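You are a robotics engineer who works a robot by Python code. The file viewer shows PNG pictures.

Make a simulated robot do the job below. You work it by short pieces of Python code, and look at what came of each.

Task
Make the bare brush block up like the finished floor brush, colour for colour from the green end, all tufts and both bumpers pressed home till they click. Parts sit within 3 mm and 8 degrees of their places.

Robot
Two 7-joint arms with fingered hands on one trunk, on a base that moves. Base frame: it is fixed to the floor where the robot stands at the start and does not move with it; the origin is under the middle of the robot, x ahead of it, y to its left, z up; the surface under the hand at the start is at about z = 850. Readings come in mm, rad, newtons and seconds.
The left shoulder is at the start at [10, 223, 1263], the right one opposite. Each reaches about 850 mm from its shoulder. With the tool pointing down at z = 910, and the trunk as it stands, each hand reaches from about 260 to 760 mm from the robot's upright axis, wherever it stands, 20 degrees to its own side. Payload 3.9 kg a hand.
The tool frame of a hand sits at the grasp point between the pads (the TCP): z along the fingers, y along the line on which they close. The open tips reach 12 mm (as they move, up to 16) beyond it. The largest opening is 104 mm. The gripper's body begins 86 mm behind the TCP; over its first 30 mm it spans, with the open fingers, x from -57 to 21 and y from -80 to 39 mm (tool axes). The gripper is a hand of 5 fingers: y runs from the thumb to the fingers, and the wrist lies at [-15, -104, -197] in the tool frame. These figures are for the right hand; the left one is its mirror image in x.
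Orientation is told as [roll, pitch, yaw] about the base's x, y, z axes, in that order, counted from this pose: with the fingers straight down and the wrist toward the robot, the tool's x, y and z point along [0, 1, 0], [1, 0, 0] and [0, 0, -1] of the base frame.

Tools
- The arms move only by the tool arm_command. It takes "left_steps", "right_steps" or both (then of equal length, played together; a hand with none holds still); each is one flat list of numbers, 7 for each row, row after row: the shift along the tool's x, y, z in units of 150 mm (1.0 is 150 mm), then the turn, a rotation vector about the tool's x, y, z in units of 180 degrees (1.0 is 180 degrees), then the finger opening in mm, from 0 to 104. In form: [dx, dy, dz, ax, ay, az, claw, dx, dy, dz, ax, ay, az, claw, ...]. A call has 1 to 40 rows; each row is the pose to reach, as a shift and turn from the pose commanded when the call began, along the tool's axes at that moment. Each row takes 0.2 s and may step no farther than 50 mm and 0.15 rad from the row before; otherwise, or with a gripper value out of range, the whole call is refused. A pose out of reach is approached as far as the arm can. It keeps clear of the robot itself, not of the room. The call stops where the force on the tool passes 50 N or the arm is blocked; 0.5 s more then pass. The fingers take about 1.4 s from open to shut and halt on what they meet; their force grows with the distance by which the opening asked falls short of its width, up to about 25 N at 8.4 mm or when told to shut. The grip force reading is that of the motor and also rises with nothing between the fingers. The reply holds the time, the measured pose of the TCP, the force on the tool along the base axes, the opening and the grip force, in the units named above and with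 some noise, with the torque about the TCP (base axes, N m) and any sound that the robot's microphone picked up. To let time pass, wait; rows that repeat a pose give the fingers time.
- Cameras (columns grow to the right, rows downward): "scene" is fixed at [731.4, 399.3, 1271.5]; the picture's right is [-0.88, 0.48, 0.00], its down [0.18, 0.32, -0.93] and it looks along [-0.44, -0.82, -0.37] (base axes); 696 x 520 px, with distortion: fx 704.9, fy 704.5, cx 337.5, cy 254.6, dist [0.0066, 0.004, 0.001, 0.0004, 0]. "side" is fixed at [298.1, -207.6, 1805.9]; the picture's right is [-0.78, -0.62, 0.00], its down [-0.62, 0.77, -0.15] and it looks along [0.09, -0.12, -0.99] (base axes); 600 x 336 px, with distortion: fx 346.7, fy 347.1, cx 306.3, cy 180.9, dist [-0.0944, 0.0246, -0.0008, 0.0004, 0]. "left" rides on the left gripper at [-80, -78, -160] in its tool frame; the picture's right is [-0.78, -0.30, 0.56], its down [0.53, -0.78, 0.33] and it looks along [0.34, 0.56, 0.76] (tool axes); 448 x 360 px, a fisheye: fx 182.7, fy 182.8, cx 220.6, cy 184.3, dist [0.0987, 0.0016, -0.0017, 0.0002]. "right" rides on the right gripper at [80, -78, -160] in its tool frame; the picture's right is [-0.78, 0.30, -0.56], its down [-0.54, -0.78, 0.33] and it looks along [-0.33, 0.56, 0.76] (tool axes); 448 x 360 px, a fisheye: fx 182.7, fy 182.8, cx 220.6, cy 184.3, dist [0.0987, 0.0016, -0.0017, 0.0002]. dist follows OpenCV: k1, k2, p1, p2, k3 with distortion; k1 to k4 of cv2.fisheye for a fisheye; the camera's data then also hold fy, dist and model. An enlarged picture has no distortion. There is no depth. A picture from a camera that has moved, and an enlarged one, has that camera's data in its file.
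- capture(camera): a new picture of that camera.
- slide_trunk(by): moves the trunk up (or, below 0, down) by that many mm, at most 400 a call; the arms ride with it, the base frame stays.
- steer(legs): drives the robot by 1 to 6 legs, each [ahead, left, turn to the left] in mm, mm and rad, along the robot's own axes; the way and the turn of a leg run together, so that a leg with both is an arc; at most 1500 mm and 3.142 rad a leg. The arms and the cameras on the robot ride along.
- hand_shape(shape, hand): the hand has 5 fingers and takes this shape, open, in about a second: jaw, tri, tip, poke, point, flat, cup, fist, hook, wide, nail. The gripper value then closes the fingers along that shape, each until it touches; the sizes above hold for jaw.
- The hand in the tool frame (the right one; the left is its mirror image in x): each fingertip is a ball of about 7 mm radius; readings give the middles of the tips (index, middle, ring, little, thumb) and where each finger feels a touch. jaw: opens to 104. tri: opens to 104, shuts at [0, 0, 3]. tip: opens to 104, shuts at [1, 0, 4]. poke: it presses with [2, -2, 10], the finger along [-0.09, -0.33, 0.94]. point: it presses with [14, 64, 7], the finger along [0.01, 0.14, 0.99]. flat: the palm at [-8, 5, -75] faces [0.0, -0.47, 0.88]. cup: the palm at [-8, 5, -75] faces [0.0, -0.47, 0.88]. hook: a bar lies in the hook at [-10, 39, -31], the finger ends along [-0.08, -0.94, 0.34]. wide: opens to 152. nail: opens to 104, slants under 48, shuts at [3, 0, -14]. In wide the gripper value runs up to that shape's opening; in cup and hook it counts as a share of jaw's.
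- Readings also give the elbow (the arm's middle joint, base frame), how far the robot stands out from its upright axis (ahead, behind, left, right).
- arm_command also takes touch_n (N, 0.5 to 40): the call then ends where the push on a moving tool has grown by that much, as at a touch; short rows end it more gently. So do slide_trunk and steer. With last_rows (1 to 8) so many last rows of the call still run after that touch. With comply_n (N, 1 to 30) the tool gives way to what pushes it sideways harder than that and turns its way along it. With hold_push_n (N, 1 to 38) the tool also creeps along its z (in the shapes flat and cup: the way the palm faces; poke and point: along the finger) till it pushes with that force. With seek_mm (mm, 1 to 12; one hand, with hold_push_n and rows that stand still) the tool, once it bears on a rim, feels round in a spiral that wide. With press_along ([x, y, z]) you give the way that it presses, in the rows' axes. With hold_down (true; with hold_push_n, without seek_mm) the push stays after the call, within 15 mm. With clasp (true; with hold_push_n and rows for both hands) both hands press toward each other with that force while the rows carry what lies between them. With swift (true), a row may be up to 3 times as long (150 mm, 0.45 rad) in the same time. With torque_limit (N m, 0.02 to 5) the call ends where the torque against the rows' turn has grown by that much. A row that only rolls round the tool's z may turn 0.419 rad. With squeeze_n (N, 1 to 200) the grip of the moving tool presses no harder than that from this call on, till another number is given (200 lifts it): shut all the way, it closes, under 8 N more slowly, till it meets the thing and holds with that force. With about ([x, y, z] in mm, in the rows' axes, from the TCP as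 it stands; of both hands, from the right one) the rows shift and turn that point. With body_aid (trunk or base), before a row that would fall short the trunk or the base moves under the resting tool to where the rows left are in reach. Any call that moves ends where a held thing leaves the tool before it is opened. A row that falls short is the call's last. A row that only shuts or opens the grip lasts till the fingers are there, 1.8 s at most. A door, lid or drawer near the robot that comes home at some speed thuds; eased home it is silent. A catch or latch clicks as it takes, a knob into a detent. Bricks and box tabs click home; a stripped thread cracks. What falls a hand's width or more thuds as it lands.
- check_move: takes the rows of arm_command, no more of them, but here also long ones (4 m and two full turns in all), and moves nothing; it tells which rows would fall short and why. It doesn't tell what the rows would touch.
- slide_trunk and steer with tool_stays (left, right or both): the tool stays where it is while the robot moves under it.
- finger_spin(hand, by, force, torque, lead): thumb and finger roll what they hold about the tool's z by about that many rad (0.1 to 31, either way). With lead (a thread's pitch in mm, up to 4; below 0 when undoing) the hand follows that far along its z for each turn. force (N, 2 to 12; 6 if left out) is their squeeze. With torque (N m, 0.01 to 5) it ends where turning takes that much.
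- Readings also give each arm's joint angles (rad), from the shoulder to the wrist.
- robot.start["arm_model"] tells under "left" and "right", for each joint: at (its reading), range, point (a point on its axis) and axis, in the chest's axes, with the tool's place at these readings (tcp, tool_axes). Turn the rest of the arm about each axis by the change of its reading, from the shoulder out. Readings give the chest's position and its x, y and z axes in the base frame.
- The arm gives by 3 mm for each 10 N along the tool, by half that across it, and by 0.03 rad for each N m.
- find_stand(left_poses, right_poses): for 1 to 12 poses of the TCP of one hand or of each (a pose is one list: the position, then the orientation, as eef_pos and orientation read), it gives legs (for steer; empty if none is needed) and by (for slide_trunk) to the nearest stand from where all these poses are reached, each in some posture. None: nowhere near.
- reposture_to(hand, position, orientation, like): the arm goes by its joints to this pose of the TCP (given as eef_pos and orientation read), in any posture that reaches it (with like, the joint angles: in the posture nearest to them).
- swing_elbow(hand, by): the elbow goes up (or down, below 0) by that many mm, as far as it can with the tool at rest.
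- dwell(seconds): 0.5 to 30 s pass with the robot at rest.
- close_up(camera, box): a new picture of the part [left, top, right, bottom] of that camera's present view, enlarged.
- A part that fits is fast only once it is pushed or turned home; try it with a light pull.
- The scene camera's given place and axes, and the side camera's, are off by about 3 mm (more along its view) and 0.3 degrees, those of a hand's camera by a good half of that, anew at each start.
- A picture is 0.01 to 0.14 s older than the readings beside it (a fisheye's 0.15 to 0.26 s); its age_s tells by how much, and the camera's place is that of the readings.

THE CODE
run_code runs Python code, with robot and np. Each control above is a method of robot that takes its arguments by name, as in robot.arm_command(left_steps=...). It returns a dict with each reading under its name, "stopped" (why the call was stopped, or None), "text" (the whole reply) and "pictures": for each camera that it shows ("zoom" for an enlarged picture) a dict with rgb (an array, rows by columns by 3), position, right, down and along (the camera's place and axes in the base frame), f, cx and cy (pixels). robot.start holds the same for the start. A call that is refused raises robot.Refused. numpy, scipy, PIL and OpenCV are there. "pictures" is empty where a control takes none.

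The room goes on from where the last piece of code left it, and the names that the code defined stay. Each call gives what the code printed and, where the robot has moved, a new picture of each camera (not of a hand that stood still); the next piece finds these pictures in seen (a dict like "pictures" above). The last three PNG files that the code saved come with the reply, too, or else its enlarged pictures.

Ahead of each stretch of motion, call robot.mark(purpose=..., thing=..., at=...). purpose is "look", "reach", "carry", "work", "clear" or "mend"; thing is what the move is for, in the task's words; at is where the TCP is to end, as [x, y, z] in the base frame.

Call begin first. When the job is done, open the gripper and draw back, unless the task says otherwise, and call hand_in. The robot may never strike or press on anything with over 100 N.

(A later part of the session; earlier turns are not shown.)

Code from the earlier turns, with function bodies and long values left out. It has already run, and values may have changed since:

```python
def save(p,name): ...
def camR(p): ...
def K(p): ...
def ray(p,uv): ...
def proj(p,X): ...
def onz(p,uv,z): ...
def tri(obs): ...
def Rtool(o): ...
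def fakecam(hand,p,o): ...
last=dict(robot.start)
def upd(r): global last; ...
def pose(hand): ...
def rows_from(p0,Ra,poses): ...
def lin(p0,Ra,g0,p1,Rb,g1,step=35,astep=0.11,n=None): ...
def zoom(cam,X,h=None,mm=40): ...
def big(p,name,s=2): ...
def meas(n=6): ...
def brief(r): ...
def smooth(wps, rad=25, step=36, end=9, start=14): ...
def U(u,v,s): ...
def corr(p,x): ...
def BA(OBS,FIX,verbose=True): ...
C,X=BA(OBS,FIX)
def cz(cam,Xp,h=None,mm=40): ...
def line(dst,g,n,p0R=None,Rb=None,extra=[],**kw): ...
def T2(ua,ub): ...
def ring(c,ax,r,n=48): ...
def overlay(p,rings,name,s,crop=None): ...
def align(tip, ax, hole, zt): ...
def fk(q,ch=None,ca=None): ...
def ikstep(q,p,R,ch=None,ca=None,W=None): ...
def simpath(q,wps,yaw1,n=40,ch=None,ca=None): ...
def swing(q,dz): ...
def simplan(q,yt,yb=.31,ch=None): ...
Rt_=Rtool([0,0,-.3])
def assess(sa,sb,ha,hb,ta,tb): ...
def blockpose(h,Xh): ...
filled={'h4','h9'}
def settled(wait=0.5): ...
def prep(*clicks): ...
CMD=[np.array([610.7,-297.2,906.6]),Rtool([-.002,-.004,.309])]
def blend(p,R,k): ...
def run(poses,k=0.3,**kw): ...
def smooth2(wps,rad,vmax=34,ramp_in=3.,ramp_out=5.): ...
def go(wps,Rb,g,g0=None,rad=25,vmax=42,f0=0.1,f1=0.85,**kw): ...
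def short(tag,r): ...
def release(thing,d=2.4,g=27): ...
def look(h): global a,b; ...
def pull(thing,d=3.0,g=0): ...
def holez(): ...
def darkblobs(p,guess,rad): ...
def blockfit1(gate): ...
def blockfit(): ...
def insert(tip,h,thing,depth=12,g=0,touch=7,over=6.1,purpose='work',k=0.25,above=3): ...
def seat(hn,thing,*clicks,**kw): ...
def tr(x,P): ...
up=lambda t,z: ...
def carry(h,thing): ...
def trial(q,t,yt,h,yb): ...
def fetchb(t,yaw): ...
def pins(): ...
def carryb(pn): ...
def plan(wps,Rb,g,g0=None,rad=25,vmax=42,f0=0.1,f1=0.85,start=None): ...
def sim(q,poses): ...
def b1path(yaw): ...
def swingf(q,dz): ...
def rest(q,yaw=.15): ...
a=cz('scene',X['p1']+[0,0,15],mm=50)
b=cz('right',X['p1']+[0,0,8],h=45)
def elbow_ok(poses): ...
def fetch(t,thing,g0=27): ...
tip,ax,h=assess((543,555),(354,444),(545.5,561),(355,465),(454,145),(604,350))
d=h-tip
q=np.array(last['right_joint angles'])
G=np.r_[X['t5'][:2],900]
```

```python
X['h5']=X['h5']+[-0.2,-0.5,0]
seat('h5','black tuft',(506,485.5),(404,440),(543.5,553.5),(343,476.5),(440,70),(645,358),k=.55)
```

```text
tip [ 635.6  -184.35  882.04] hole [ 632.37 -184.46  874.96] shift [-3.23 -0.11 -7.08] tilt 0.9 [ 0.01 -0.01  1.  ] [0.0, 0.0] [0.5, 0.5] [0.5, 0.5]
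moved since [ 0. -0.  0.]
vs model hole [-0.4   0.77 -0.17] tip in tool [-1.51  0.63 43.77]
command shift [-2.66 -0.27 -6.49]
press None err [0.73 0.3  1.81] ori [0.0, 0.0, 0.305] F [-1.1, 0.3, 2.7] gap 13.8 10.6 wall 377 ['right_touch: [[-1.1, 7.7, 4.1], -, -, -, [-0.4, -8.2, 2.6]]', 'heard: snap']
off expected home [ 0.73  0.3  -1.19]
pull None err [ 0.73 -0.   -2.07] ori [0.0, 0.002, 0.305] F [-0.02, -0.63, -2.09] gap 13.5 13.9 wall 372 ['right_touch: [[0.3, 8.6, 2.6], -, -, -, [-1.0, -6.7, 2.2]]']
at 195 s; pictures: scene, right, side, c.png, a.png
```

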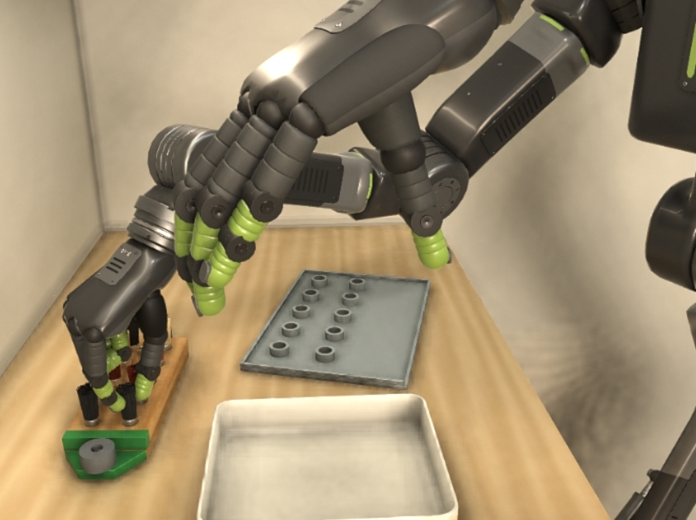

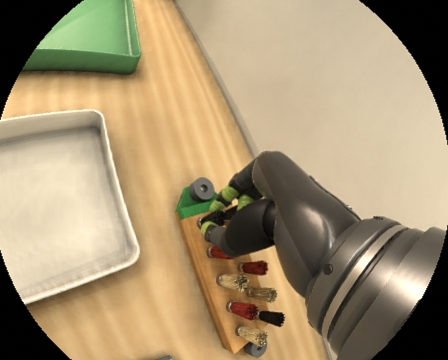

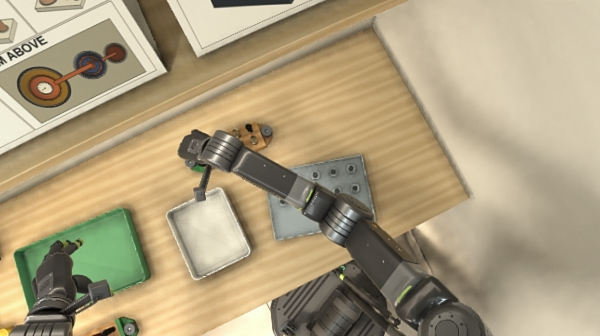

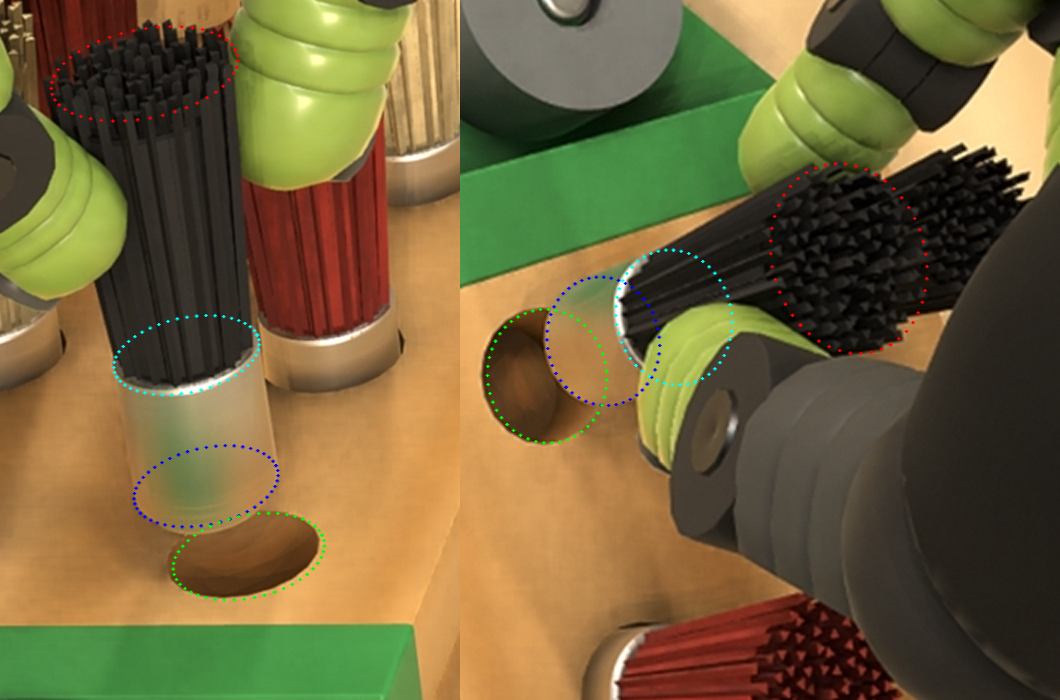

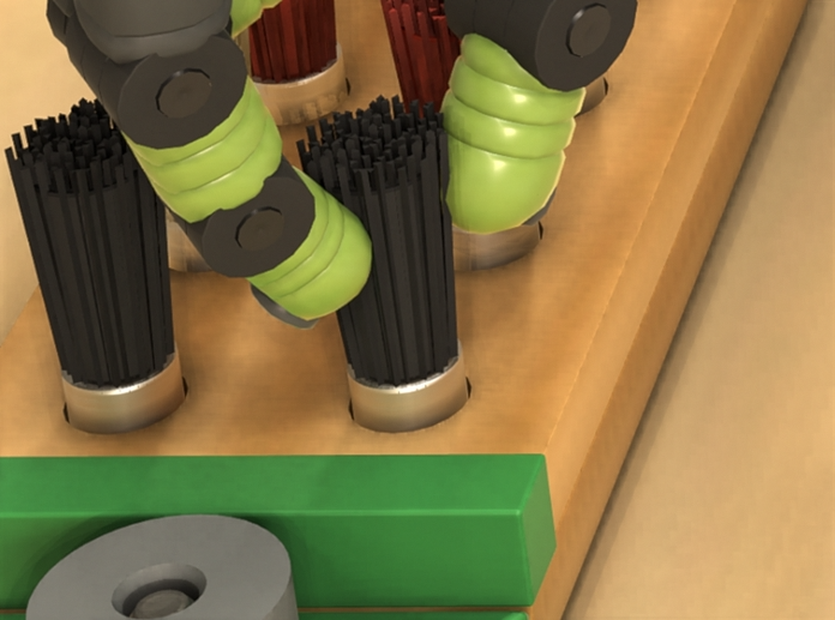

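```python
release('black tuft',2.4)
p0=CMD[0]; dst=np.array([470,-240,1020.])
ps=plan([[p0[0],p0[1],985],dst],Rtool([0,0,0]),90,g0=27,rad=40,f0=.3,f1=.95); print(sim(np.array(last['right_joint angles']),ps)[1]); elbow_ok(ps)
robot.mark(purpose='clear',thing='brush block',at=list(dst))
r=run(ps,squeeze_n=200); short('clear',r); settled(0.6)
cen=(X['p0']+X['p1'])/2
f1=cz('side',cen+[0,0,15],mm=160); big(f1,'a.png',2)
f2=cz('right',cen+[0,0,15],h=75); big(f2,'b.png',2)
f3=cz('scene',cen+[10,20,10],mm=110); big(f3,'c.png',1.5)
```

```text
release None err [ 0.13  0.3  -0.77] ori [0.0, 0.002, 0.305] F [-0.2, -0.4, 0.1] gap 27.9 0.1 wall 372 []
wall 293 low 1003 end [ 170. -342. 1003.] margin [1.64 0.61 2.25 0.45 2.4  0.2  2.68]
clear None err [ 0.1 -1.1  0.7] ori [0.001, -0.002, 0.002] F [0.3, 0.1, -0.7] gap 88.7 0.0 wall 291 []
at 199 s; pictures: scene, right, side, a.png, b.png, c.png
```

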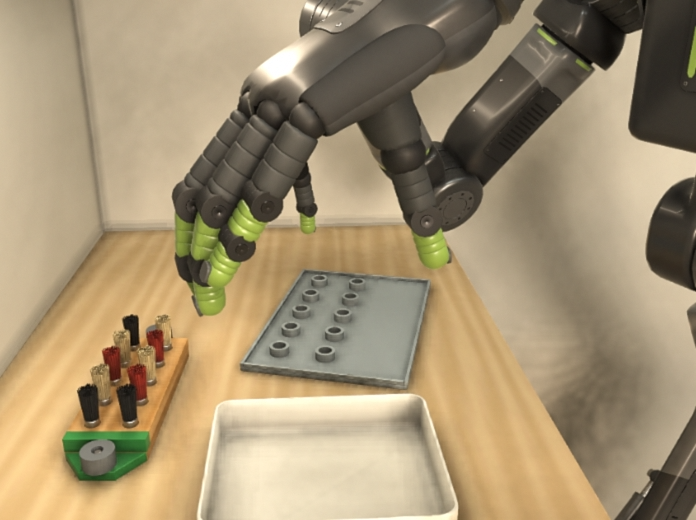

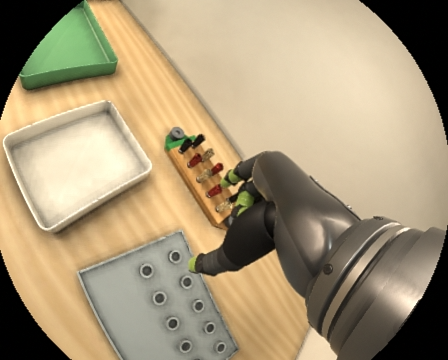

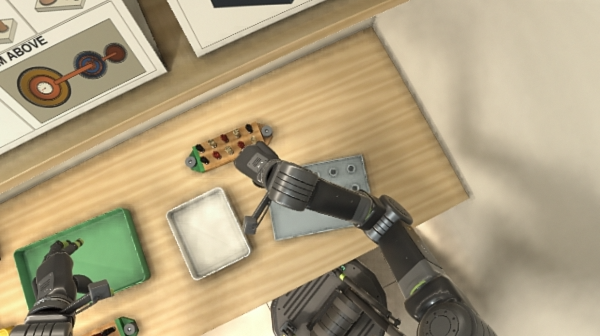

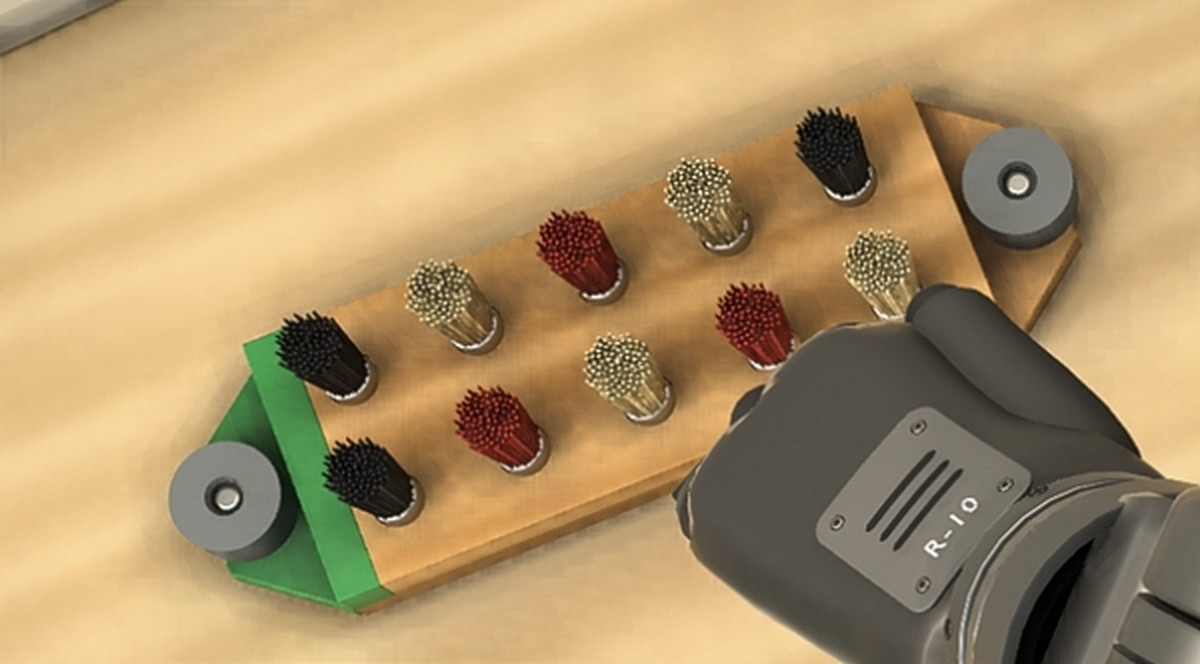

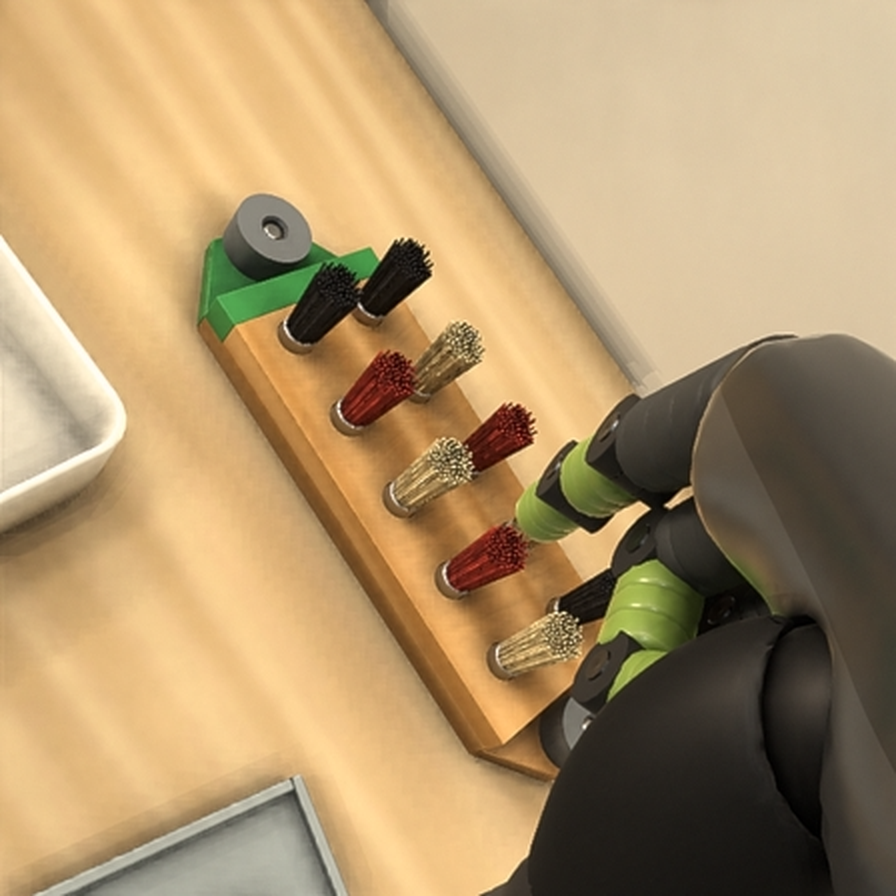

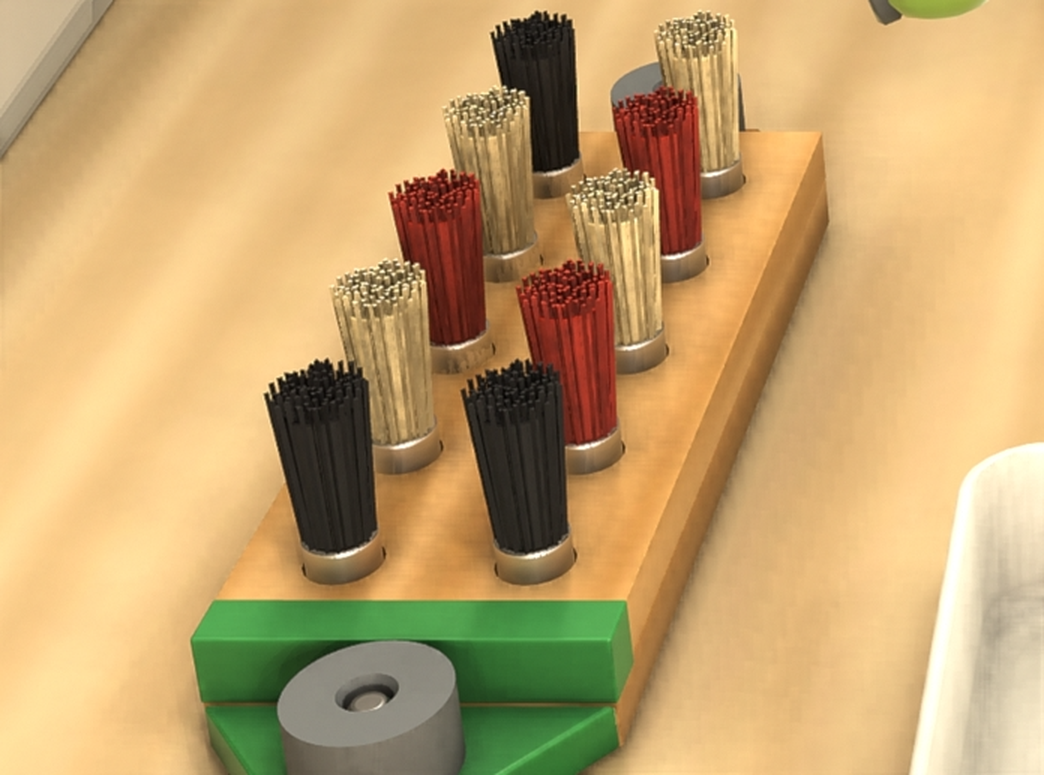

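Request:
hand_in()

```text
Handed in.
```

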